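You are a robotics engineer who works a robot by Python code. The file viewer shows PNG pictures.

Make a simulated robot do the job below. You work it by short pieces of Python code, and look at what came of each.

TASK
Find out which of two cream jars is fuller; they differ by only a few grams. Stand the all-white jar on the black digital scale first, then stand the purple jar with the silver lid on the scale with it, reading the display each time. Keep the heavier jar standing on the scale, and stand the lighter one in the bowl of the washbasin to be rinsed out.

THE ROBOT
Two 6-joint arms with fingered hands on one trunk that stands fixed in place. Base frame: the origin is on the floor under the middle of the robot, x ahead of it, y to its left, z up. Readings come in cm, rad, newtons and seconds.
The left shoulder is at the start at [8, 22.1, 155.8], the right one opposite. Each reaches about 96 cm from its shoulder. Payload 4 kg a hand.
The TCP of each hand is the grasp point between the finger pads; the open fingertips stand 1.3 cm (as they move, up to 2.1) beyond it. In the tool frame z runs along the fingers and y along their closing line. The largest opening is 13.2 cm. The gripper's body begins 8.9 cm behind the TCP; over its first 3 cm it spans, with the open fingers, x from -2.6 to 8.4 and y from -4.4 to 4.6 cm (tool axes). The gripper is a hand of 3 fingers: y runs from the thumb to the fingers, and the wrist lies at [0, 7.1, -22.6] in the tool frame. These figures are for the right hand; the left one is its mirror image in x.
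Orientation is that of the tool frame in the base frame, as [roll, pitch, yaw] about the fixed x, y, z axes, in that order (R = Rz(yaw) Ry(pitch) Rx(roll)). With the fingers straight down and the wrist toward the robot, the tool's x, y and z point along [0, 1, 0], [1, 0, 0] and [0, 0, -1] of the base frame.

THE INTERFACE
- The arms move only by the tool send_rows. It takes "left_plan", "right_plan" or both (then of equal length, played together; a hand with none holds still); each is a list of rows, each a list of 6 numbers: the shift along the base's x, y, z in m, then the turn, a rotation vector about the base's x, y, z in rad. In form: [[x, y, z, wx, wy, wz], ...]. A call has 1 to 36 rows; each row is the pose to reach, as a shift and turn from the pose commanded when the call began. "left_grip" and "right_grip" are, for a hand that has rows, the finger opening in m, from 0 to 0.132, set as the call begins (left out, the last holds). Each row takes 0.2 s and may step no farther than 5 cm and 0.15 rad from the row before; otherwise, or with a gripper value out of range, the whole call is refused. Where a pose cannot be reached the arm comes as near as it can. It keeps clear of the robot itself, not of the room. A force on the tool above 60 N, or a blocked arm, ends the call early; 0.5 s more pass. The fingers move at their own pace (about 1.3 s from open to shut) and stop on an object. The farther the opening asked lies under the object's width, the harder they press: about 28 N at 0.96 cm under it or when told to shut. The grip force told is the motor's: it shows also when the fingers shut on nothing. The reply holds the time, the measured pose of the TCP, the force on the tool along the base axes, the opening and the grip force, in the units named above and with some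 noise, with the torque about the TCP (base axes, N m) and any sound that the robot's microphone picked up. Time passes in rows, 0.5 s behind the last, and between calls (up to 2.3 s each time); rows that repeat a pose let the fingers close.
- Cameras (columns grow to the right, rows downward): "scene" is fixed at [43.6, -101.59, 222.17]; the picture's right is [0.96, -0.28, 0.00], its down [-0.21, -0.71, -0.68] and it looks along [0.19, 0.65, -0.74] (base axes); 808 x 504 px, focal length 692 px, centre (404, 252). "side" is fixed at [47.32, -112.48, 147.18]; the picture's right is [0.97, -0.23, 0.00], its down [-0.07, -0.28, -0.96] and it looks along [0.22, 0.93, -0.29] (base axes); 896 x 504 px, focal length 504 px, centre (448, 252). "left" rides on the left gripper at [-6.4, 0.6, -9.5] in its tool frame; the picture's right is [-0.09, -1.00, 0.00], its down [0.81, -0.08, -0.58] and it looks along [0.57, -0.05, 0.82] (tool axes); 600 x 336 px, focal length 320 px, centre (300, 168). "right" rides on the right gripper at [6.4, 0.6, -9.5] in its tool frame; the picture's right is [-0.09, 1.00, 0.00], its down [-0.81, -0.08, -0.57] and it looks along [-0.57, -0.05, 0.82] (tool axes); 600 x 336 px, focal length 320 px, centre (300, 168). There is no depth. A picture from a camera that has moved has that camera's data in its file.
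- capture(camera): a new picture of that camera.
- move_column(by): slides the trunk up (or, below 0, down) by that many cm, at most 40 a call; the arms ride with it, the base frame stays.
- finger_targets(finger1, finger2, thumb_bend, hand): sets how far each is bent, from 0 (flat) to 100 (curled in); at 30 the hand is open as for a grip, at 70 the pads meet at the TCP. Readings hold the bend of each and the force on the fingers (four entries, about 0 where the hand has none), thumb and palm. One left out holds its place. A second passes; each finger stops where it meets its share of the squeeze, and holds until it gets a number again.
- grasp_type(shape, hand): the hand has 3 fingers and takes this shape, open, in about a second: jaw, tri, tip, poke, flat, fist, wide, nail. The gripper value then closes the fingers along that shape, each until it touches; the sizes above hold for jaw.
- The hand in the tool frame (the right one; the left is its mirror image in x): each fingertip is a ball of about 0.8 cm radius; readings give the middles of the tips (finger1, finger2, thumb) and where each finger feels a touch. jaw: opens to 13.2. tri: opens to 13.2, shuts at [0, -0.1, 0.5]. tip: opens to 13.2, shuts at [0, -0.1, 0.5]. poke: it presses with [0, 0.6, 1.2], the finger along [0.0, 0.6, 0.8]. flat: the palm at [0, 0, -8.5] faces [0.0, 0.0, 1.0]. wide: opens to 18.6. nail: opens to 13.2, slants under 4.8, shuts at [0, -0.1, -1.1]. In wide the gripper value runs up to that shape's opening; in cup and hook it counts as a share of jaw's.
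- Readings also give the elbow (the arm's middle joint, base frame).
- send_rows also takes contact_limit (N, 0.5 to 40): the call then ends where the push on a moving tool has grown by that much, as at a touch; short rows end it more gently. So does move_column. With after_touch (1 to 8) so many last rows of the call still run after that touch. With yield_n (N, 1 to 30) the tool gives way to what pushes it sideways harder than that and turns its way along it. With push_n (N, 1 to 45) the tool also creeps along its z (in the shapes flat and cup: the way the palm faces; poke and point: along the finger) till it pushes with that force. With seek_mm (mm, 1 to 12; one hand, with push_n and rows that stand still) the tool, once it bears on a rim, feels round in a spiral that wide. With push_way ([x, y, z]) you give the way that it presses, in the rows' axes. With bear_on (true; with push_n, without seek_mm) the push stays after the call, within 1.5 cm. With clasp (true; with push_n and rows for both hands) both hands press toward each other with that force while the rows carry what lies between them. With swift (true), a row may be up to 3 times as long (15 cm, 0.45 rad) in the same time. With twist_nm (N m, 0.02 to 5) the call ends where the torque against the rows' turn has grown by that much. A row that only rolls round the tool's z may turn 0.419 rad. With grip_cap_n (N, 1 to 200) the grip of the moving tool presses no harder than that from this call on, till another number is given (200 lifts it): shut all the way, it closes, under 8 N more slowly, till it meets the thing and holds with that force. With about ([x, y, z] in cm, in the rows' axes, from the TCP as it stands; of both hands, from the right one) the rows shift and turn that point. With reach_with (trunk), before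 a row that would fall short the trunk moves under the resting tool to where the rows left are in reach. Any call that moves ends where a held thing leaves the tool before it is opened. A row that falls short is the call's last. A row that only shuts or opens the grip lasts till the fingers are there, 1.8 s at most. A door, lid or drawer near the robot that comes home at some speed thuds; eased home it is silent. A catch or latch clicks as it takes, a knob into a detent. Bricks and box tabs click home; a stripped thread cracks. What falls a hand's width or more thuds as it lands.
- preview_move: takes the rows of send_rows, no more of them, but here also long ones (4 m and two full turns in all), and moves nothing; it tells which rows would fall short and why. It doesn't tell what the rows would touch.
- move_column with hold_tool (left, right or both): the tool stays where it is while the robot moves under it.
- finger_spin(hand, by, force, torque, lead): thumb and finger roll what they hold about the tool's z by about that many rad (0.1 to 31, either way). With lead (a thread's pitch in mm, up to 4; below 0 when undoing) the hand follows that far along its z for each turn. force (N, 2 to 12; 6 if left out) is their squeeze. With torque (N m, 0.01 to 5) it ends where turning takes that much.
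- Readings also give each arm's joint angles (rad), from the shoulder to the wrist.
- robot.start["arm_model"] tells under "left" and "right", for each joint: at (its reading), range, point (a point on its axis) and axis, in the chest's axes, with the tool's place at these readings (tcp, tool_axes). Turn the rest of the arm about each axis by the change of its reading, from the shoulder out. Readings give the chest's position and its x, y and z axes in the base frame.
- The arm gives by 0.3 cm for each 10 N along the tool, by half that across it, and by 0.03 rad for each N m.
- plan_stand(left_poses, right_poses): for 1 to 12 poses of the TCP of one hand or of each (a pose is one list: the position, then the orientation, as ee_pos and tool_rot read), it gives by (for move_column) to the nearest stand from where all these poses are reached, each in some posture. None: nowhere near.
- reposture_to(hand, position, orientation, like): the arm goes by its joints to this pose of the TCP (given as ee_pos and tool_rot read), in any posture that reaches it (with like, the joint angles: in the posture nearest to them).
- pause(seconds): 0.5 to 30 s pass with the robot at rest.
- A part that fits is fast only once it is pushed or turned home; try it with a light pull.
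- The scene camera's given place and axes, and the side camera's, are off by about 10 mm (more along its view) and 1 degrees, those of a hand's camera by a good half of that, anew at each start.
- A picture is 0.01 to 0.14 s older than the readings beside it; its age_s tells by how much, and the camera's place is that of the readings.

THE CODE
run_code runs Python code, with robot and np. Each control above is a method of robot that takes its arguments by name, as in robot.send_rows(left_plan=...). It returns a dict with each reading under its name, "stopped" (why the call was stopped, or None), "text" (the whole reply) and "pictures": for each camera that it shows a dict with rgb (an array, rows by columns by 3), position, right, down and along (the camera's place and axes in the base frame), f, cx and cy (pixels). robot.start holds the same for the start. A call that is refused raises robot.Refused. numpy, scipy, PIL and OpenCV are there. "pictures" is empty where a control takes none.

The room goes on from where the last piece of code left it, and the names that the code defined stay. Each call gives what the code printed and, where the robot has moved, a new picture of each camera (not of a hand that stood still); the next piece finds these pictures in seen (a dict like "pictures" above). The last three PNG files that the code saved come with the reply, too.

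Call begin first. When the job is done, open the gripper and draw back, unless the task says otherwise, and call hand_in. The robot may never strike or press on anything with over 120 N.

Request:
begin()

```text
The code runs in /workdir/runs/start0.
time_s: 0.0
left_ee_pos: [58.41, 9.19, 94.22]
left_tool_rot: [-3.141, 0.0, 1.571]
left_wrist_force: [0.0, 0.5, 0.0]
left_moment: [0.01, 0.03, 0.01]
left_grip_width: 13.21
left_grasp_force: 0.0
left_shape: jaw
left_bend: [30.0, 30.0, 30.0]
left_finger forces: [0.0, 0.1, 0.0, 0.0, 0.0, 0.0]
left_fingertips: [[-1.21, 7.46, 0.49], [1.25, 7.31, 0.57], [-0.01, -7.47, 0.41]]
left_joint angles: [-0.222, 0.667, 0.0, 0.668, 0.157, -2.014, 0.239]
left_elbow: [33.54, 16.26, 128.71]
right_ee_pos: [59.98, -22.13, 94.23]
right_tool_rot: [-3.14, 0.001, 1.572]
right_wrist_force: [-0.2, -0.3, 0.7]
right_moment: [-0.01, -0.01, 0.04]
right_grip_width: 13.19
right_grasp_force: 0.1
right_shape: jaw
right_bend: [30.0, 30.0, 30.0]
right_finger forces: [0.0, 0.0, 0.0, 0.0, 0.1, 0.0]
right_fingertips: [[1.23, 7.39, 0.52], [-1.16, 7.45, 0.54], [-0.05, -7.44, 0.38]]
right_joint angles: [0.0, 0.677, 0.0, 0.651, 0.0, -2.023, 0.0]
right_elbow: [34.28, -22.28, 129.17]
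trunk travel left (down, up): [-81.1, 2.9]
chest position: [0.5, -0.03, 155.77]
chest axes: [[1.0, 0.0, -0.0035], [0.0, 1.0, 0.0004], [0.0035, -0.0004, 1.0]]
at 0 s; pictures: scene, right, left, side
```

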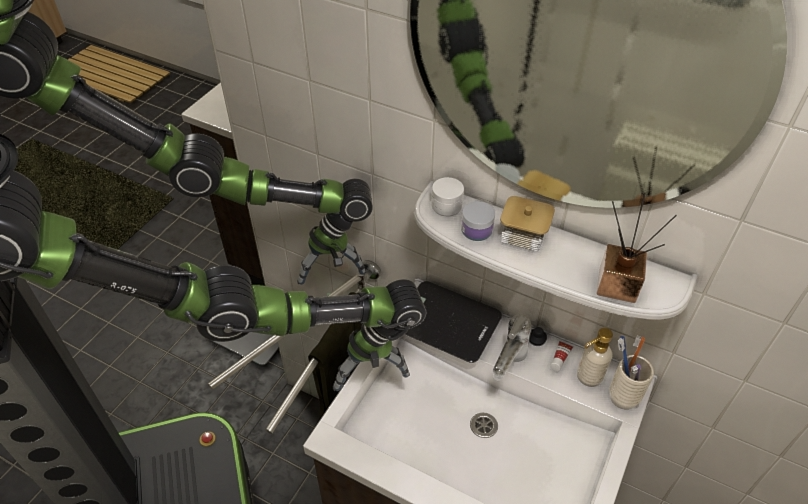

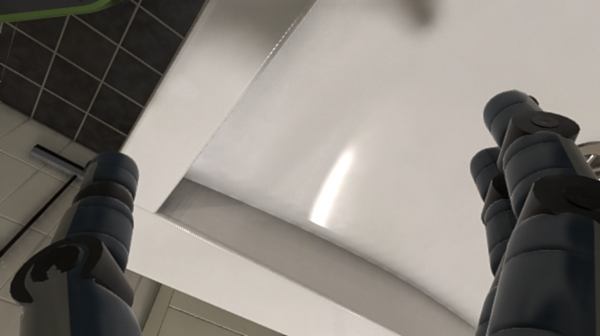

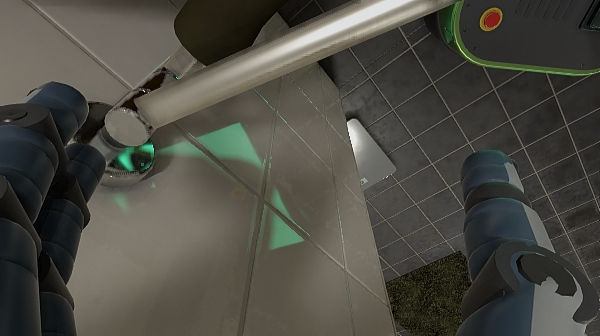

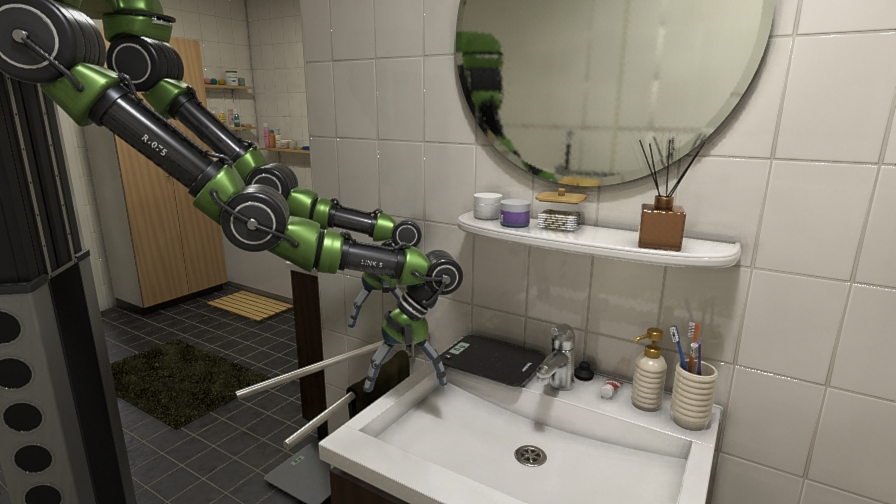

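```python
from PIL import Image
import cv2, json
from scipy.spatial.transform import Rotation as Rot
S=robot.start
print(S.keys())
print(S['arm_model'])
P0=S['pictures']
for k,v in P0.items():
    print(k,{a:b for a,b in v.items() if a!='rgb'})
def crop(p,box,scale,name):
    im=Image.fromarray(p['rgb']).crop(box)
    im=im.resize((int(im.width*scale),int(im.height*scale)),Image.BICUBIC)
    im.save(name)
crop(P0['scene'],(390,150,690,420),4,'a.png')
crop(P0['side'],(420,150,740,430),4,'b.png')
```

```text
dict_keys(['stopped', 'text', 'time_s', 'left_ee_pos', 'left_tool_rot', 'left_wrist_force', 'left_moment', 'left_grip_width', 'left_grasp_force', 'left_shape', 'left_bend', 'left_finger forces', 'left_fingertips', 'left_joint angles', 'left_elbow', 'right_ee_pos', 'right_tool_rot', 'right_wrist_force', 'right_moment', 'right_grip_width', 'right_grasp_force', 'right_shape', 'right_bend', 'right_finger forces', 'right_fingertips', 'right_joint angles', 'right_elbow', 'trunk travel left (down, up)', 'chest position', 'chest axes', 'pictures', 'arm_model'])
{'left': {'at': [-0.22113, 0.66584, 0.0, 0.66864, 0.15638, -2.01341, 0.23841], 'range': [[-1.8675, 1.8675], [-1.15192, 2.16421], [0.0, 0.0], [0.03491, 2.56563], [-2.86234, 2.86234], [-2.00713, 2.00713], [-3.00197, 3.00197]], 'point': [[7.41, 22.14, 10.39], [7.45, 22.14, 0.03], [14.26, 20.61, -8.79], [33.06, 16.39, -27.02], [42.59, 14.25, -33.24], [64.67, 9.29, -38.6], [60.2, 9.29, -43.99]], 'axis': [[-0.0035, 0.0004, 1.0], [-0.2194, -0.9756, -0.0004], [0.0, 0.0, 0.0], [-0.2194, -0.9756, -0.0004], [-0.9493, 0.2134, 0.2307], [-0.1817, -0.9717, 0.1511], [0.6383, 0.0003, 0.7698]], 'slides': [False, False, False, False, False, False, False], 'tcp': [57.73, 9.28, -61.2], 'tool_axes': [[0.0, 1.0, -0.0004], [1.0, 0.0, 0.0058],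 [0.0058, -0.0004, -1.0]]}, 'right': {'at': [0.0, 0.67666, 0.0, 0.65083, -0.00017, -2.02336, 0.0], 'range': [[-1.8675, 1.8675], [-1.15192, 2.16421], [0.0, 0.0], [0.03491, 2.56563], [-2.86234, 2.86234], [-2.00713, 2.00713], [-3.00197, 3.00197]], 'point': [[7.41, -22.02, 10.41], [7.45, -22.03, 0.05], [14.52, -22.03, -8.7], [33.98, -22.04, -26.72], [43.71, -22.04, -33.0], [66.31, -22.04, -38.52], [61.84, -22.04, -43.91]], 'axis': [[0.0035, -0.0004, -1.0], [0.0, -1.0, 0.0004], [0.0, 0.0, 0.0], [0.0, -1.0, 0.0004], [0.9714, -0.0001, -0.2374], [0.0, -1.0, 0.0005], [-0.6383, -0.0004, -0.7698]], 'slides': [False, False, False, False, False, False, False], 'tcp': [59.37, -22.05, -61.13], 'tool_axes': [[0.0, 1.0, -0.0005], [1.0, 0.0, 0.0059], [0.0059, -0.0005, -1.0]]}}
scene {'position': array([  43.6 , -101.59,  222.17]), 'right': array([ 0.9593, -0.2825,  0.    ]), 'down': array([-0.2077, -0.7053, -0.6778]), 'along': array([ 0.1914,  0.6502, -0.7353]), 'f': 692.4, 'cx': 404.0, 'cy': 252.0, 'age_s': 0.11}
right {'position': array([ 60.69, -15.72, 103.92]), 'right': array([ 0.9957, -0.093 , -0.0019]), 'down': array([-0.0749, -0.8145,  0.5753]), 'along': array([-0.055 , -0.5727, -0.8179]), 'f': 320.2, 'cx': 300.0, 'cy': 168.0, 'age_s': 0.105}
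left {'position': array([ 59.06,   2.93, 103.68]), 'right': array([-9.957e-01, -9.270e-02,  3.000e-04]), 'down': array([-0.0756,  0.8145,  0.5751]), 'along': array([-0.0537,  0.5726, -0.8181]), 'f': 320.2, 'cx': 300.0, 'cy': 168.0, 'age_s': 0.114}
side {'position': array([  47.32, -112.48,  147.18]), 'right': array([ 0.9725, -0.2327,  0.    ]), 'down': array([-0.0664, -0.2774, -0.9585]), 'along': array([ 0.2231,  0.9321, -0.2852]), 'f': 503.8, 'cx': 448.0, 'cy': 252.0, 'age_s': 0.103}
at 0 s; pictures: a.png, b.png
```

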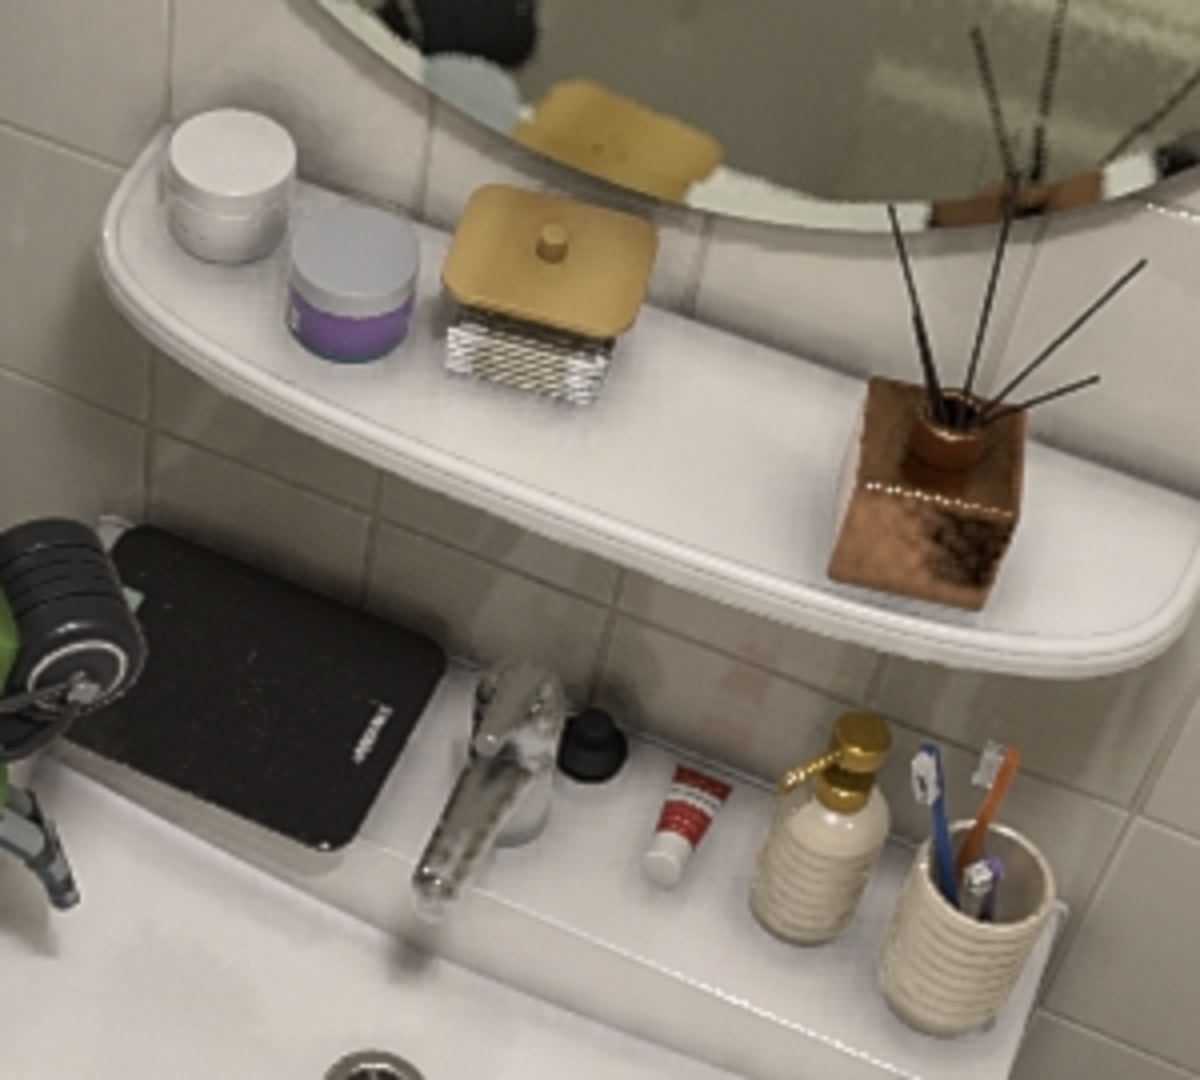

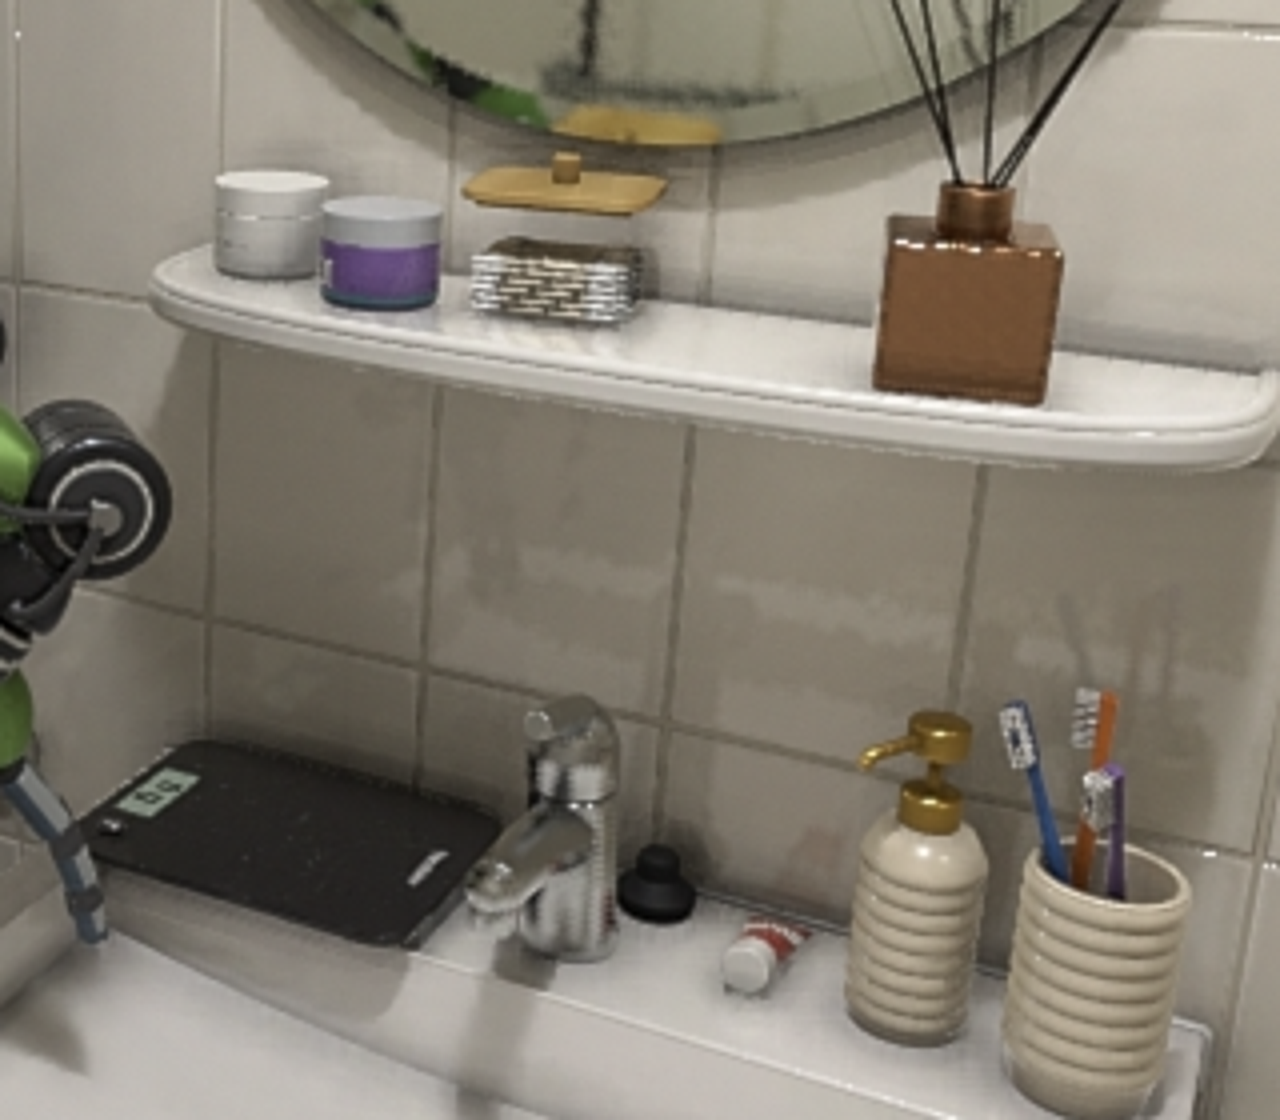

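```python
def ray(p,u,v):
    d=np.array(p['along'])+np.array(p['right'])*(u-p['cx'])/p['f']+np.array(p['down'])*(v-p['cy'])/p['f']
    return np.array(p['position'],float),d/np.linalg.norm(d)
def tri(*obs):
    A=np.zeros((3,3));b=np.zeros(3);rs=[]
    for p,u,v in obs:
        o,d=ray(p,u,v);M=np.eye(3)-np.outer(d,d);A+=M;b+=M@o;rs.append((o,M))
    x=np.linalg.solve(A,b)
    return x.round(2),[round(float(np.linalg.norm(M@(x-o))),2) for o,M in rs]
def proj(p,x):
    d=np.array(x,float)-p['position'];z=d@p['along']
    return np.array([p['cx']+p['f']*(d@p['right'])/z,p['cy']+p['f']*(d@p['down'])/z])
def onz(p,u,v,z):
    o,d=ray(p,u,v);return (o+d*(z-o[2])/d[2]).round(2)
def A(u,v): return (P0['scene'],390+u/4,150+v/4)
def B(u,v): return (P0['side'],420+u/4,150+v/4)
pts={'white top':((232,153),(272,181)),
'purple top':((355,250),(382,208)),
'gold knob':((553,232),(567,157)),
'diff neck':((950,410),(977,187)),
'diff bl':((830,578),(875,388)),
'diff br':((982,610),(1045,403)),
'scale logo':((372,735),(428,868)),
'scale fr':((335,848),(400,945)),
'scale br':((443,655),(497,825)),
'scale bl':((138,527),(195,743)),
'plug':((592,715),(657,850)),
'tube':((662,868),(745,968)),
'soap':((862,728),(942,722)),
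'spout':((432,885),(490,885)),
'basin br':((1065,905),(1208,1028)),
'tile':((612,608),(668,728)),
'tile2':((375,518),(424,668)),
'tile3':((150,430),(210,620)),
}
for k,(a,b) in pts.items(): print(k,tri(A(*a),B(*b)))
print('drain',tri((P0['scene'],484,425),(P0['side'],530,455)))
print('basin fl',tri((P0['scene'],305,446),(P0['side'],320,444)))
print('bowl fl',tri((P0['scene'],336,428),(P0['side'],357,429)))
print('bar tip',tri((P0['scene'],212,384),(P0['side'],238,394)))
print('bar2 tip',tri((P0['scene'],271,430),(P0['side'],287,442)))
for c in ['scene','side']:
  for h in ['left','right']:
    R=Rot.from_euler('xyz',S[h+'_tool_rot']).as_matrix()
    print(c,h,[proj(P0[c],np.array(S[h+'_ee_pos'])+R@np.array(t)).round(1) for t in S[h+'_fingertips']])
crop(P0['scene'],(270,200,450,420),5,'a.png')
crop(P0['side'],(320,230,500,420),5,'b.png')
```

```text
white top (array([ 82.62,  -2.63, 126.57]), [0.46, 0.46])
purple top (array([ 86.21, -10.97, 126.39]), [0.44, 0.44])
gold knob (array([ 94.5 , -15.61, 129.6 ]), [0.55, 0.55])
diff neck (array([106.65, -32.33, 130.46]), [0.7, 0.7])
diff bl (array([101.97, -33.41, 121.47]), [0.52, 0.52])
diff br (array([107.95, -37.2 , 121.44]), [0.64, 0.64])
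scale logo (array([ 89.83, -13.14,  87.08]), [0.47, 0.47])
scale fr (array([ 85.29, -19.77,  86.52]), [0.68, 0.68])
scale br (array([96.32, -8.45, 86.65]), [0.47, 0.47])
scale bl (array([81.27,  6.69, 86.75]), [0.32, 0.32])
plug (array([102.59, -16.49,  88.46]), [0.63, 0.63])
tube (array([102.72, -26.54,  86.7 ]), [0.56, 0.56])
soap (array([110.02, -30.26, 102.27]), [0.7, 0.7])
spout (array([ 86.65, -28.52,  94.99]), [0.4, 0.4])
basin br (array([124.95, -34.8 ,  85.  ]), [0.91, 0.91])
tile (array([104.11, -13.82,  94.91]), [0.69, 0.69])
tile2 (array([92.87, -3.81, 95.58]), [0.52, 0.52])
tile3 (array([82.09,  6.91, 95.51]), [0.48, 0.48])
drain (array([ 83.94, -31.01,  77.33]), [0.27, 0.27])
basin fl (array([ 42.85, -28.98,  85.86]), [0.17, 0.17])
bowl fl (array([ 49.95, -27.15,  86.66]), [0.28, 0.28])
bar tip (array([25.49, -8.31, 86.37]), [0.18, 0.18])
bar2 tip (array([ 36.14, -20.66,  81.38]), [0.3, 0.3])
scene left [array([364.9, 273. ]), array([361.9, 266.1]), array([303.9, 282.3])]
scene right [array([404. , 367.3]), array([407.4, 376.3]), array([339. , 388.5])]
side left [array([409.8, 315.5]), array([407.7, 312.2]), array([351.5, 318.8])]
side right [array([439.3, 369.6]), array([442.1, 375.4]), array([368.1, 380.9])]
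at 0 s; pictures: a.png, b.png
```

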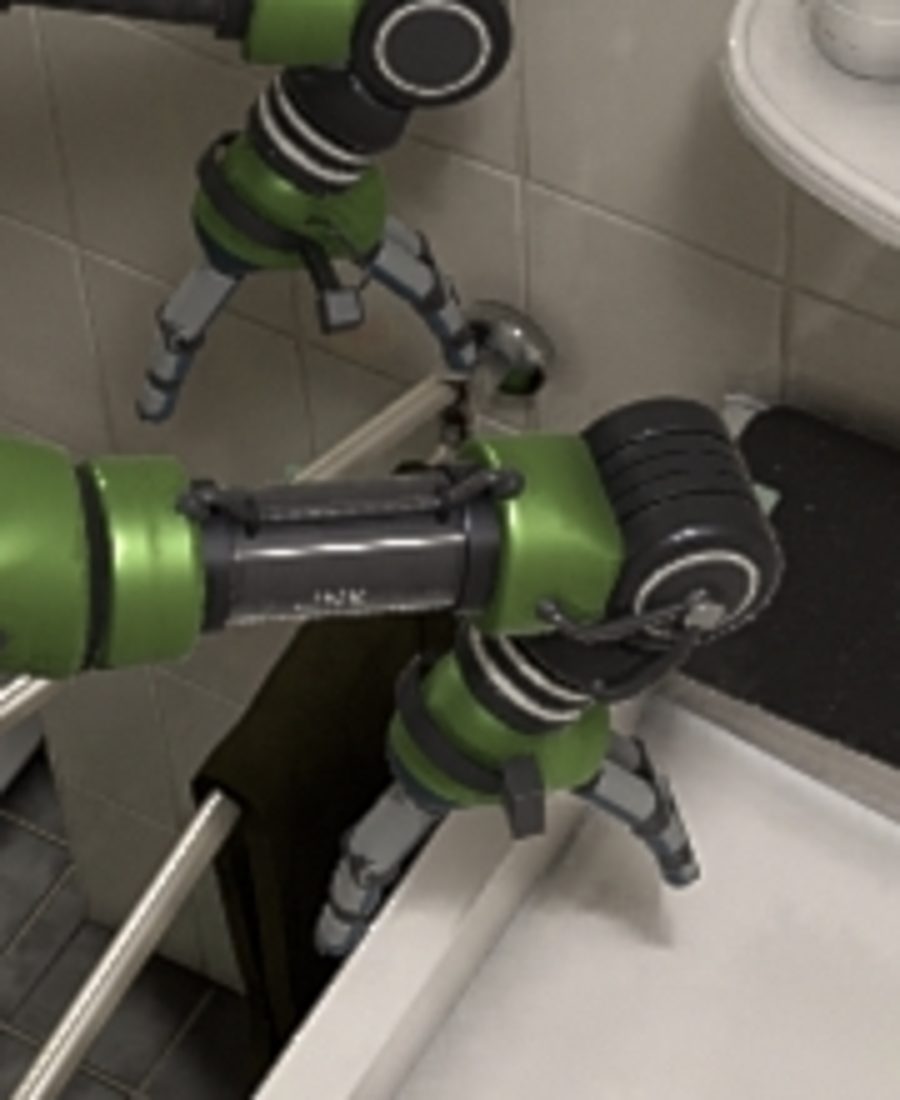

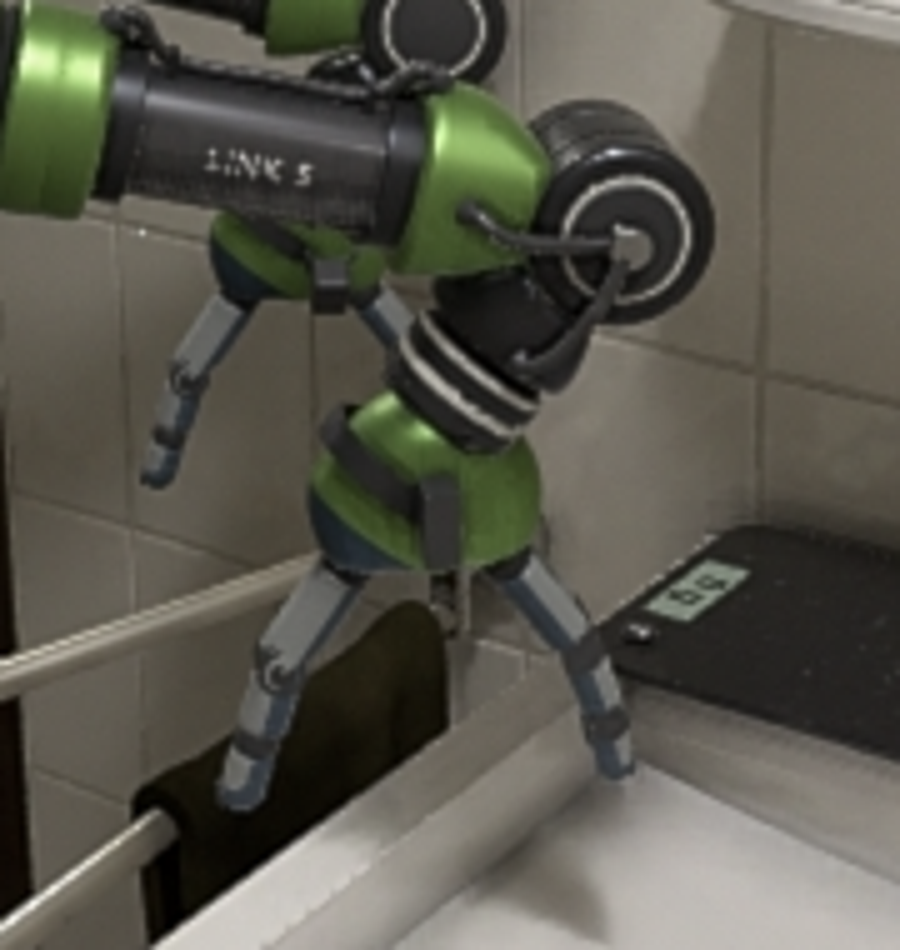

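```python
from scipy.optimize import least_squares
AM=S['arm_model']
def fk(h,q,chest):
    m=AM[h];T=np.eye(4);pts=[]
    for i in range(7):
        p=np.array(m['point'][i]);ax=np.array(m['axis'][i])
        pts.append(T[:3,:3]@p+T[:3,3])
        if np.linalg.norm(ax)>0.5:
            R=Rot.from_rotvec(ax/np.linalg.norm(ax)*(q[i]-m['at'][i])).as_matrix()
            Ti=np.eye(4);Ti[:3,:3]=R;Ti[:3,3]=p-R@p;T=T@Ti
    C=np.array(S['chest axes']).T
    tcp=T[:3,:3]@np.array(m['tcp'])+T[:3,3]
    R=T[:3,:3]@np.array(m['tool_axes']).T
    return C@tcp+chest,C@R,[C@p+chest for p in pts]
ch0=np.array(S['chest position'])
print(fk('right',S['right_joint angles'],ch0)[:2])
idx=[0,1,3,4,5,6]
def ik(h,pos,R,chest,q0=None,n=12):
    rg=np.array(AM[h]['range'])[idx];sols=[]
    rng=np.random.default_rng(0)
    for t in range(n):
        x0=np.clip(np.array(q0)[idx],rg[:,0]+1e-3,rg[:,1]-1e-3) if (t==0 and q0 is not None) else rng.uniform(rg[:,0],rg[:,1])
        def f(x):
            q=np.zeros(7);q[idx]=x;p,Rr,_=fk(h,q,chest)
            return np.r_[(p-pos)/20,Rot.from_matrix(Rr@R.T).as_rotvec()]
        r=least_squares(f,x0,bounds=(rg[:,0],rg[:,1]),max_nfev=60)
        if r.cost<1e-5:
            q=np.zeros(7);q[idx]=r.x
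            if not any(np.abs(q-s).max()<0.05 for s in sols): sols.append(q)
    return sols
def side(yaw,pitch,h='right'):
    y=np.radians(yaw);p=np.radians(pitch)
    z=np.array([np.cos(y)*np.cos(p),np.sin(y)*np.cos(p),-np.sin(p)])
    up=np.array([np.cos(y)*np.sin(p),np.sin(y)*np.sin(p),np.cos(p)])
    x=up if h=='right' else -up
    return np.array([x,np.cross(z,x),z]).T
aa=np.array([.728,-.685,0]);nn=np.array([.685,.728,0])
def W(p): p=np.array(p);return np.array([p@aa,p@nn,p[2]]).round(1)
def Bs(a,n,z): return a*aa+n*nn+np.array([0,0,z])
np.set_printoptions(suppress=True,precision=3,linewidth=150)
for name,pos in [('white',[82.6,-2.6,124]),('scale',Bs(65,52,89.5)),('bowl',Bs(72,34,80))]:
  for dz in [0,-15,-30]:
    for yaw,pit in [(0,35),(20,35),(20,50)]:
        sol=ik('right',np.array(pos),side(yaw,pit),ch0+[0,0,dz],n=5)
        print(name,dz,yaw,pit,[(s.round(2).tolist(),fk('right',s,ch0+[0,0,dz])[2][3].round().tolist()) for s in sol])
```

```text
(array([ 59.69090073, -22.05153479,  94.44274614]), array([[ 3.91533133e-05,  1.00001818e+00,  3.27001696e-03],
       [ 1.00000020e+00, -4.37161638e-05,  6.48871684e-05],
       [ 6.50193910e-05,  3.27001407e-03, -1.00001839e+00]]))
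white 0 0 35 [([-0.22, 0.61, 0.0, 1.36, 0.62, -1.02, 1.36], [32.0, -17.0, 127.0])]
white 0 20 35 [([-0.11, 0.68, 0.0, 1.23, 0.94, -1.28, 0.99], [34.0, -19.0, 129.0])]
white 0 20 50 [([-0.12, 0.84, 0.0, 1.07, 0.84, -1.45, 1.18], [38.0, -18.0, 134.0])]
white -15 0 35 [([-0.22, 0.79, 0.0, 1.5, 0.54, -1.29, 1.55], [37.0, -16.0, 117.0])]
white -15 20 35 [([-0.11, 0.85, 0.0, 1.38, 0.89, -1.48, 1.24], [38.0, -19.0, 119.0])]
white -15 20 50 [([-0.12, 1.02, 0.0, 1.17, 0.83, -1.64, 1.39], [42.0, -18.0, 124.0])]
white -30 0 35 [([-0.22, 1.07, 0.0, 1.46, 0.52, -1.5, 1.67], [42.0, -15.0, 111.0])]
white -30 20 35 []
white -30 20 50 []
scale 0 0 35 []
scale 0 20 35 []
scale 0 20 50 []
scale -15 0 35 [([-0.15, 0.59, 0.0, 0.82, 1.04, -0.68, 0.75], [32.0, -19.0, 112.0])]
scale -15 20 35 [([-0.04, 0.76, 0.0, 0.51, 1.21, -1.03, 0.33], [36.0, -21.0, 116.0])]
scale -15 20 50 []
scale -30 0 35 [([-0.15, 0.56, 0.0, 1.3, 0.71, -0.98, 1.22], [31.0, -19.0, 96.0])]
scale -30 20 35 [([-0.04, 0.66, 0.0, 1.14, 1.0, -1.27, 0.85], [34.0, -21.0, 98.0])]
scale -30 20 50 [([-0.06, 0.81, 0.0, 0.99, 0.87, -1.42, 1.06], [38.0, -20.0, 103.0])]
bowl 0 0 35 []
bowl 0 20 35 []
bowl 0 20 50 []
bowl -15 0 35 [([0.19, 0.44, 0.0, 0.77, 1.26, -0.91, 0.31], [27.0, -26.0, 109.0])]
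bowl -15 20 35 []
bowl -15 20 50 []
bowl -30 0 35 [([0.19, 0.33, 0.0, 1.39, 0.98, -1.14, 0.85], [23.0, -25.0, 92.0])]
bowl -30 20 35 [([0.29, 0.48, 0.0, 1.16, 1.1, -1.48, 0.55], [28.0, -28.0, 94.0])]
bowl -30 20 50 [([0.24, 0.59, 0.0, 1.12, 0.94, -1.6, 0.79], [31.0, -28.0, 97.0])]
at 0 s; pictures: none, as the robot has not moved
```

```python
sc=P0['scene'];sd=P0['side']
print('shelf',[W(onz(*A(u,v),121.7)) for u,v in [(165,130),(108,230),(140,300),(250,375),(400,450),(700,560),(1050,650)]])
def onn(p,u,v,n):
    o,d=ray(p,u,v);return o+d*(n-o@nn)/(d@nn)
print('wall end',W(onn(sc,222,85,61.3)),onn(sc,222,85,61.3),W(onn(sd,305,100,61.3)))
print('basin',[W(onz(sc,u,v,85.5)) for u,v in [(305,446),(336,428),(405,336),(612,432),(655,377),(418,279)]])
print('drain',W([83.94,-31.01,77.33]),'spout',W([ 86.65, -28.52,  94.99]))
last=dict(S)
def upd(r):
    global last
    last={**last,**r};return r
def pose(h): return np.array(last[h+'_ee_pos'],float),Rot.from_euler('xyz',last[h+'_tool_rot']).as_matrix()
def rows_to(h,pos,R=None,step=3.0,rstep=0.1,n=None):
    p0,R0=pose(h)
    if R is None:R=R0
    d=(np.array(pos,float)-p0);w=Rot.from_matrix(R@R0.T).as_rotvec()
    if n is None: n=int(max(1,np.ceil(np.linalg.norm(d)/step),np.ceil(np.linalg.norm(w)/rstep)))
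    return [list(d/100*k/n)+list(w*k/n) for k in range(1,n+1)]
def sim(h,rows,every=3,dz=0):
    p0,R0=pose(h);q=np.array(last[h+'_joint angles']);ch=np.array(last['chest position'])+[0,0,dz]
    for i,r in enumerate(rows):
        if i%every and i!=len(rows)-1: continue
        p=p0+100*np.array(r[:3])+[0,0,dz];R=Rot.from_rotvec(r[3:]).as_matrix()@R0
        s=ik(h,p,R,ch,q0=q,n=1)
        if not s: print(i,'no ik',W(p));continue
        q=s[0];pts=fk(h,q,ch)[2]
        print(i,q.round(2),'tcp',W(p),'elb',W(pts[3]),'wr',W(pts[5]))
def show(r,h):
    print(h,'t',r['time_s'],'stop',r['stopped'],'pos',r[h+'_ee_pos'],'W',W(r[h+'_ee_pos']),'rot',r[h+'_tool_rot'],'F',r[h+'_wrist_force'],'grip',r[h+'_grip_width'],r[h+'_grasp_force'],'q',r[h+'_joint angles'],'chest',r['chest position'])
def go(h,pos,R=None,grip=None,step=3.0,rstep=0.1,hold=0,**kw):
    rows=rows_to(h,pos,R,step,rstep);rows+= [rows[-1]]*hold
    a={h+'_plan':rows}
    if grip is not None:a[h+'_grip']=grip
    r=upd(robot.send_rows(**a,**kw));show(r,h);return r
rows=rows_to('left',[46,14,122],side(-10,35,'left'))
sim('left',rows)
print(robot.preview_move(left_plan=rows)['text'])
rows=rows_to('right',[60,-18,122],side(20,30))
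sim('right',rows)
print(robot.preview_move(right_plan=rows)['text'])
```

```text
shelf [array([ 55.5,  59.5, 121.7]), array([ 56.2,  51.1, 121.7]), array([ 60. ,  47.1, 121.7]), array([ 67.1,  44.9, 121.7]), array([ 75.7,  43.6, 121.7]), array([ 90.9,  43.5, 121.7]), array([106.8,  45.6, 121.7])]
wall end [ -0.2  61.3 128.6] [ 41.855  44.82  128.582] [  0.7  61.3 147.8]
basin [array([51. ,  8.5, 85.5]), array([54.8, 15.1, 85.5]), array([57.1, 43.8, 85.5]), array([108.6,  41.3,  85.5]), array([113.6,  59.4,  85.5]), array([52. , 61.4, 85.5])]
drain [82.4 34.9 77.3] spout [82.6 38.6 95. ]
0 no ik [35.5 46.4 95.9]
3 no ik [ 33.3  45.5 100.8]
6 no ik [ 31.2  44.6 105.7]
9 [ 0.03  0.02  0.    2.02  0.81 -1.98  0.91] tcp [ 29.   43.8 110.6] elb [ -6.2  24.7 118.4] wr [ 16.7  47.3 130.5]
12 [ 0.08 -0.14  0.    2.26  0.89 -1.79  1.03] tcp [ 26.8  42.9 115.5] elb [-10.3  20.5 118.1] wr [ 10.6  43.6 132.7]
15 [ 0.1  -0.3   0.    2.45  0.92 -1.55  1.13] tcp [ 24.6  42.  120.4] elb [-14.2  15.9 118.8] wr [  5.9  39.1 134.4]
16 [ 0.1  -0.35  0.    2.51  0.92 -1.45  1.16] tcp [ 23.9  41.7 122. ] elb [-15.6  14.4 119.3] wr [  4.6  37.5 134.9]
left hand would fall short: row 1, 2, 3, 4, 5, 6, 7, 8, 9, 10, 11, 12, 13, 14, 15, 16, 17 (row 1: joint 5 at its end (1 is at the shoulder); short by 1.7 cm and 0.087 rad; another posture of the arm reaches the last pose; with reach_with the robot looks for a place from which the rows are in reach)
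left fingertips at the last pose, as now bent (base frame): [[48.2, 21.2, 122.8], [46.8, 21.4, 120.8], [44.8, 6.6, 121.9]]
0 no ik [58.6 25.2 96. ]
3 no ik [ 58.1  25.7 101.2]
6 no ik [ 57.6  26.3 106.4]
9 no ik [ 57.1  26.9 111.6]
12 [ 0.26  0.17  0.    1.89  1.05 -1.87  0.81] tcp [ 56.5  27.4 116.8] elb [ 29.6  -5.9 119.4] wr [ 57.7   9.4 132.1]
15 [ 0.25  0.06  0.    2.06  1.13 -1.61  0.94] tcp [ 56.  28. 122.] elb [ 26.3  -7.6 118.6] wr [ 53.5   7.4 133.3]
right hand would fall short: row 1, 2, 3, 4, 5, 6, 7, 8, 9, 10, 11, 12, 13, 14, 15, 16 (row 1: joint 5 at its end (1 is at the shoulder); short by 1.8 cm and 0.087 rad; another posture of the arm reaches the last pose; with reach_with the robot looks for a place from which the rows are in reach)
right fingertips at the last pose, as now bent (base frame): [[63.4, -24.6, 122.9], [62.2, -25.0, 120.9], [57.6, -10.8, 122.0]]
at 0 s; pictures: scene, side
```

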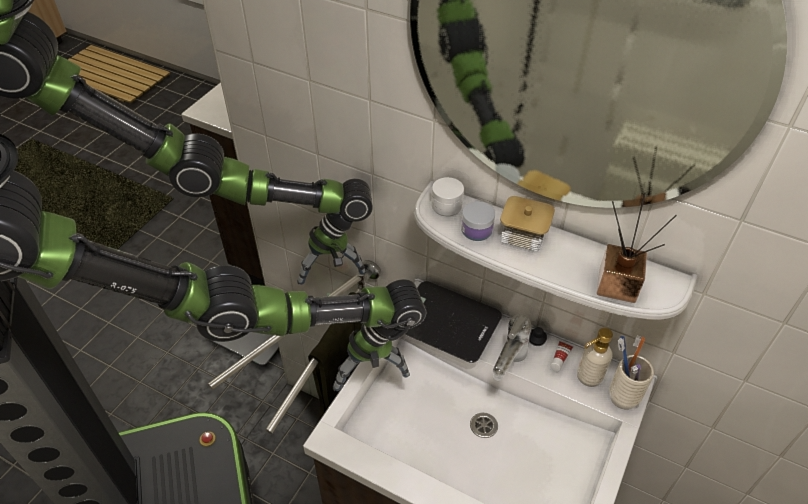

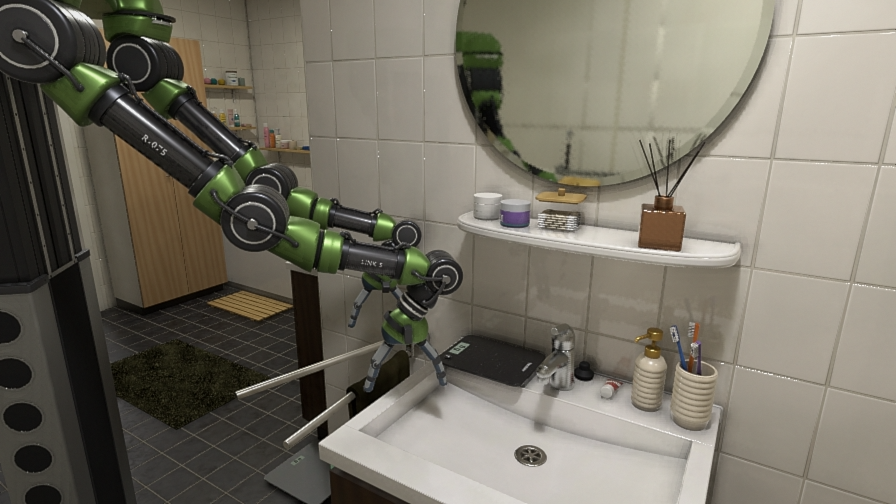

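```python
def jrows(h,pos,R,n=24,verbose=True):
    q0=np.array(last[h+'_joint angles']);ch=np.array(last['chest position'])
    q1=ik(h,np.array(pos,float),R,ch,q0=q0,n=1)[0]
    p0,R0=pose(h);pf,Rf,_=fk(h,q0,ch);rows=[]
    off=p0-pf
    for k in range(1,n+1):
        s=k/n;q=q0+(q1-q0)*s
        p,Rr,pts=fk(h,q,ch);p=p+off*(1-s)
        rows.append(list((p-p0)/100)+list(Rot.from_matrix(Rr@R0.T).as_rotvec()))
        if verbose and (k%3==0 or k==1):
            tips=[W(p+Rr@np.array(t)) for t in last[h+'_fingertips']]
            print(k,q.round(2),'tcp',p.round(1),'tips',tips[0],tips[2],'wr',W(pts[5]))
    return rows
rl=jrows('left',[50,13,124],side(-15,30,'left'))
print(robot.preview_move(left_plan=rl)['text'])
rr=jrows('right',[62,-14,126],side(20,25))
print(robot.preview_move(right_plan=rr)['text'])
```

```text
1 [-0.21  0.63  0.    0.74  0.19 -1.99  0.27] tcp [59.1  9.2 94.1] tips [42.7 51.8 94. ] [31.5 41.8 93.4] wr [ 40.1  51.6 117.2]
3 [-0.18  0.55  0.    0.89  0.26 -1.95  0.35] tcp [60.2  9.4 94.4] tips [42.8 53.3 95. ] [32.9 42.2 92.9] wr [ 38.   52.2 117.8]
6 [-0.14  0.44  0.    1.11  0.37 -1.88  0.45] tcp [61.3  9.9 95.7] tips [42.2 55.2 97.2] [34.7 42.8 93.6] wr [ 34.4  52.5 119. ]
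9 [-0.1   0.33  0.    1.33  0.47 -1.81  0.56] tcp [61.6 10.6 98.2] tips [ 40.8  56.5 100.3] [35.9 43.1 95.6] wr [ 30.3  52.2 120.7]
12 [-0.06  0.22  0.    1.55  0.58 -1.75  0.67] tcp [ 61.1  11.3 101.7] tips [ 38.5  57.1 104.2] [36.5 43.2 99. ] wr [ 25.9  51.2 122.9]
15 [-0.01  0.11  0.    1.77  0.69 -1.68  0.77] tcp [ 59.7  12.1 106.2] tips [ 35.6  56.8 108.6] [ 36.3  42.7 103.7] wr [ 21.3  49.6 125.4]
18 [ 0.03 -0.01  0.    1.98  0.79 -1.62  0.88] tcp [ 57.4  12.7 111.4] tips [ 32.3  55.7 113.6] [ 35.4  41.7 109.5] wr [ 16.5  47.3 128.4]
21 [ 0.07 -0.12  0.    2.2   0.9  -1.55  0.98] tcp [ 54.1  13.  117.4] tips [ 28.6  53.7 119. ] [ 33.7  39.9 116.3] wr [ 11.7  44.3 131.7]
24 [ 0.11 -0.23  0.    2.42  1.   -1.48  1.09] tcp [ 50.  13. 124.] tips [ 24.9  50.8 124.8] [ 31.3  37.3 123.8] wr [  6.9  40.7 135.3]
every row is in reach
left fingertips at the last pose, as now bent (base frame): [[52.7, 20.0, 124.9], [51.6, 20.3, 122.8], [48.2, 5.7, 123.9]]
1 [ 0.01  0.65  0.    0.71  0.05 -2.    0.04] tcp [ 61.  -21.7  94.4] tips [64.1 31.7 94.4] [53.7 21.2 93.6] wr [ 63.7  29.2 117.6]
3 [ 0.02  0.61  0.    0.83  0.14 -1.96  0.12] tcp [ 63.  -21.   95.2] tips [65.6 33.1 96. ] [54.2 23.8 93.6] wr [ 63.7  28.2 118.7]
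6 [ 0.04  0.53  0.    1.01  0.28 -1.89  0.24] tcp [ 65.5 -19.9  97.3] tips [67.3 34.5 99.1] [54.8 27.5 94.8] wr [ 63.4  26.5 120.7]
9 [ 0.06  0.46  0.    1.19  0.42 -1.83  0.37] tcp [ 67.2 -18.9 100.4] tips [ 68.4  35.1 102.9] [55.2 30.9 97.4] wr [ 62.6  24.4 122.8]
12 [ 0.07  0.39  0.    1.37  0.56 -1.77  0.49] tcp [ 68.2 -18.  104.3] tips [ 68.7  35.1 107.3] [ 55.2  33.6 101.2] wr [ 61.3  22.1 125.2]
15 [ 0.09  0.32  0.    1.55  0.7  -1.7   0.61] tcp [ 68.2 -17.1 109.1] tips [ 68.3  34.4 112. ] [ 54.6  35.6 106.2] wr [ 59.6  19.6 127.6]
18 [ 0.11  0.25  0.    1.73  0.84 -1.64  0.73] tcp [ 67.2 -16.2 114.3] tips [ 67.   33.2 116.9] [ 53.4  36.7 112.1] wr [ 57.5  16.8 130.2]
21 [ 0.13  0.17  0.    1.91  0.98 -1.57  0.85] tcp [ 65.2 -15.2 120. ] tips [ 64.9  31.7 121.9] [ 51.2  36.8 118.7] wr [ 54.9  13.9 132.9]
24 [ 0.15  0.1   0.    2.09  1.12 -1.51  0.98] tcp [ 62. -14. 126.] tips [ 61.8  29.8 126.9] [ 48.2  35.9 125.8] wr [ 51.8  10.8 135.5]
every row is in reach
right fingertips at the last pose, as now bent (base frame): [[65.3, -20.6, 127.0], [64.3, -20.9, 124.9], [59.7, -6.8, 126.0]]
at 0 s; pictures: scene, side
```

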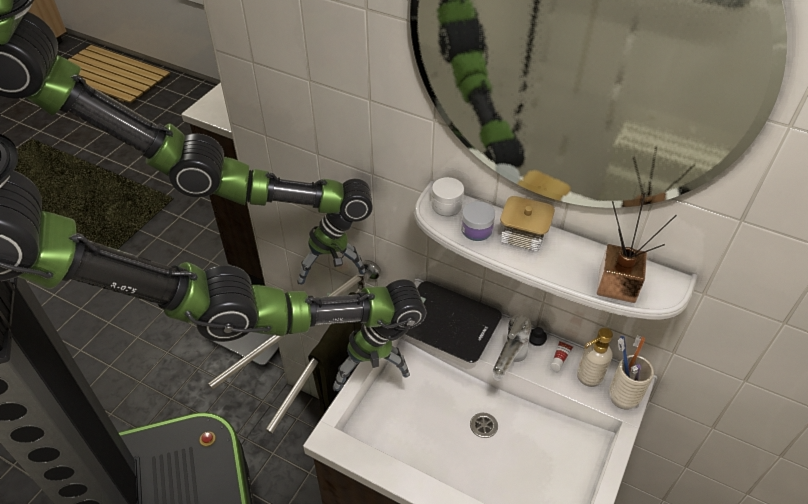

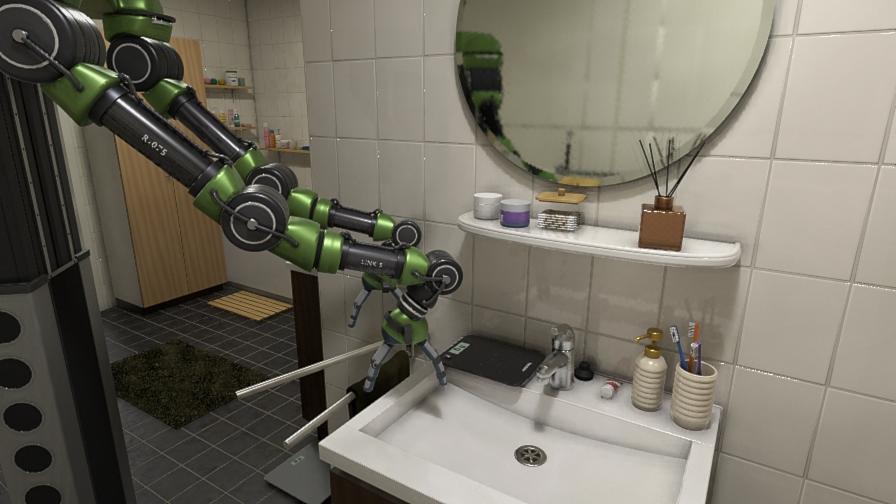

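```python
r=upd(robot.send_rows(left_plan=rl,right_plan=rr,left_grip=0.08))
show(r,'left');show(r,'right')
print(r['text'])
```

```text
left t 6.1 stop None pos [49.62, 13.4, 124.16] W [ 26.9  43.7 124.2] rot [-3.138, 1.042, 2.883] F [0.2, -0.3, -0.4] grip 8.15 0.0 q [0.129, -0.239, 0.0, 2.438, 1.016, -1.499, 1.089] chest [0.19, -0.06, 155.85]
right t 6.1 stop None pos [61.87, -13.9, 126.03] W [ 54.6  32.3 126. ] rot [-3.134, -1.132, 0.337] F [0.5, 0.2, -0.7] grip 13.19 0.0 q [0.143, 0.093, 0.0, 2.101, 1.11, -1.506, 0.988] chest [0.19, -0.06, 155.85]
time_s: 6.1
left_ee_pos: [49.62, 13.4, 124.16]
left_tool_rot: [-3.138, 1.042, 2.883]
left_wrist_force: [0.2, -0.3, -0.4]
left_moment: [0.0, -0.03, -0.02]
left_grip_width: 8.15
left_grasp_force: 0.0
left_shape: jaw
left_bend: [46.0, 46.0, 45.0]
left_finger forces: [0.1, 0.1, 0.1, 0.0, 0.1, 0.0]
left_fingertips: [[-1.24, 4.85, 0.58], [1.21, 4.81, 0.64], [-0.03, -4.92, 0.46]]
left_joint angles: [0.129, -0.239, 0.0, 2.438, 1.016, -1.499, 1.089]
left_elbow: [2.9, 21.34, 118.34]
right_ee_pos: [61.87, -13.9, 126.03]
right_tool_rot: [-3.134, -1.132, 0.337]
right_wrist_force: [0.5, 0.2, -0.7]
right_moment: [0.04, 0.0, 0.02]
right_grip_width: 13.19
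right_grasp_force: 0.0
right_shape: jaw
right_bend: [30.0, 30.0, 30.0]
right_finger forces: [0.1, 0.1, 0.0, 0.0, 0.0, 0.1]
right_fingertips: [[1.23, 7.39, 0.52], [-1.16, 7.45, 0.54], [-0.05, -7.44, 0.38]]
right_joint angles: [0.143, 0.093, 0.0, 2.101, 1.11, -1.506, 0.988]
right_elbow: [15.52, -22.86, 118.91]
left joints allow a turn about the tool's z of: [1.047, -1.396]
right joints allow a turn about the tool's z of: [1.571, -4.189]
trunk travel left (down, up): [-81.1, 2.9]
chest position: [0.19, -0.06, 155.85]
chest axes: [[1.0, 0.0, -0.0014], [0.0, 1.0, 0.0001], [0.0014, -0.0001, 1.0]]
at 6 s; pictures: scene, right, left, side
```

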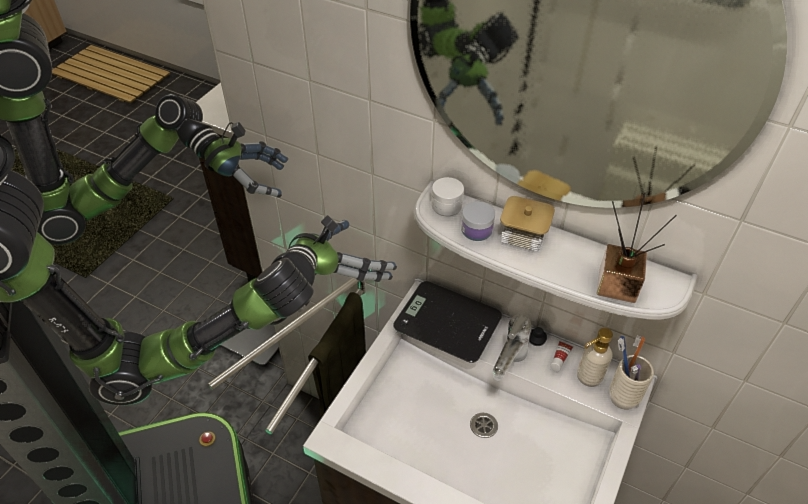

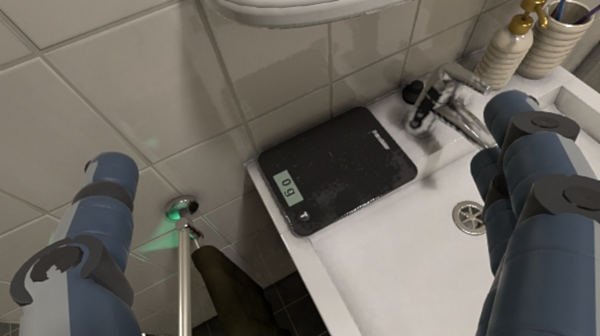

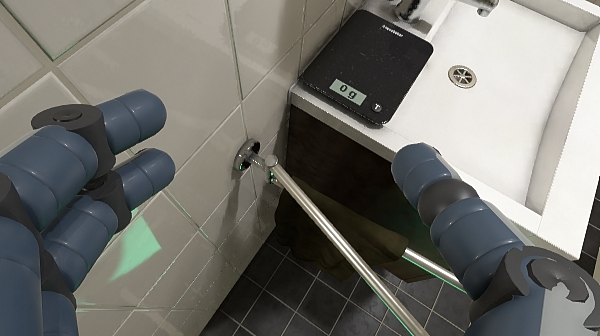

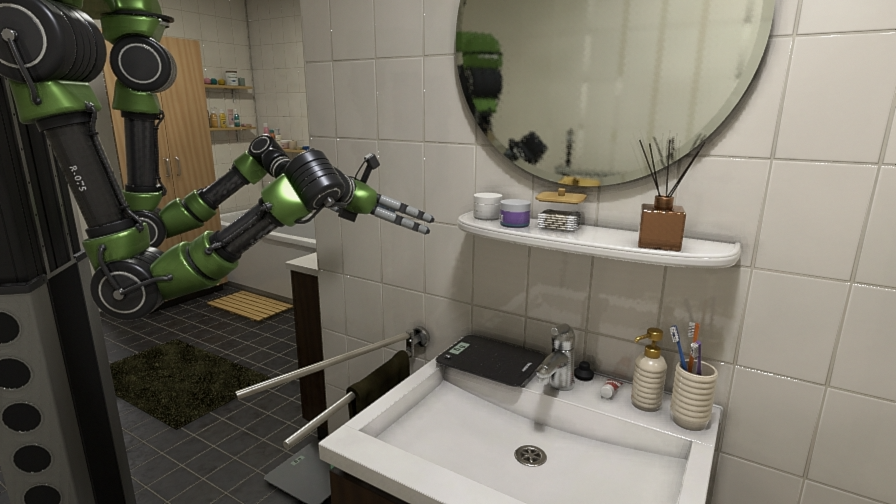

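```python
V={}
def snap(name,cams=('scene','side','left','right')):
    V[name]={c:robot.capture(camera=c)['pictures'][c] for c in cams}
    return V[name]
V['v1']=dict(seen)
rr=rows_to('right',[72,-9,138],side(15,20),n=10)
rl=rows_to('left',[54,14,132],side(-25,5,'left'),n=10)
sim('right',rr);sim('left',rl)
r=upd(robot.send_rows(left_plan=rl,right_plan=rr,left_grip=0.132))
show(r,'left');show(r,'right')
```

```text
0 [ 0.12  0.14  0.    2.08  1.09 -1.49  1.01] tcp [ 55.   33.3 127.2] elb [ 27.8  -5.7 119.2] wr [ 51.8  11.8 136.6]
3 [ 0.07  0.23  0.    2.05  1.05 -1.45  1.08] tcp [ 56.2  36.5 130.8] elb [ 30.3  -3.1 120.3] wr [ 52.3  14.9 139.7]
6 [ 0.03  0.34  0.    2.    1.   -1.42  1.14] tcp [ 57.4  39.6 134.4] elb [ 32.6  -0.2 121.7] wr [ 52.9  17.9 142.7]
9 [-0.02  0.44  0.    1.94  0.95 -1.39  1.18] tcp [ 58.6  42.8 138. ] elb [ 34.6   2.7 123.5] wr [ 53.4  21.  145.7]
0 [ 0.15 -0.22  0.    2.42  1.05 -1.49  1.05] tcp [ 27.2  44.1 124.9] elb [-12.3  17.8 118.4] wr [  6.2  41.3 135.4]
3 [ 0.2  -0.2   0.    2.38  1.18 -1.48  0.92] tcp [ 28.1  45.1 127.3] elb [-11.6  18.4 118.3] wr [  5.8  42.9 135. ]
6 [ 0.24 -0.16  0.    2.33  1.3  -1.47  0.79] tcp [ 28.9  46.2 129.6] elb [-10.8  19.4 118.2] wr [  5.8  44.8 134.5]
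9 [ 0.26 -0.12  0.    2.27  1.42 -1.47  0.66] tcp [ 29.7  47.2 132. ] elb [ -9.9  20.8 118.2] wr [  6.2  46.9 134. ]
left t 9.5 stop None pos [54.29, 13.69, 132.07] W [ 30.1  47.2 132.1] rot [-3.115, 1.487, 2.732] F [0.1, 0.7, 0.5] grip 13.15 0.1 q [0.258, -0.129, 0.0, 2.29, 1.419, -1.457, 0.658] chest [0.21, -0.06, 155.78]
right t 9.5 stop None pos [72.14, -8.86, 138.08] W [ 58.6  43.  138.1] rot [-3.139, -1.22, 0.265] F [0.8, 0.3, -0.4] grip 13.19 0.1 q [-0.016, 0.435, 0.0, 1.96, 0.949, -1.396, 1.189] chest [0.21, -0.06, 155.78]
at 9 s; pictures: scene, right, left, side
```

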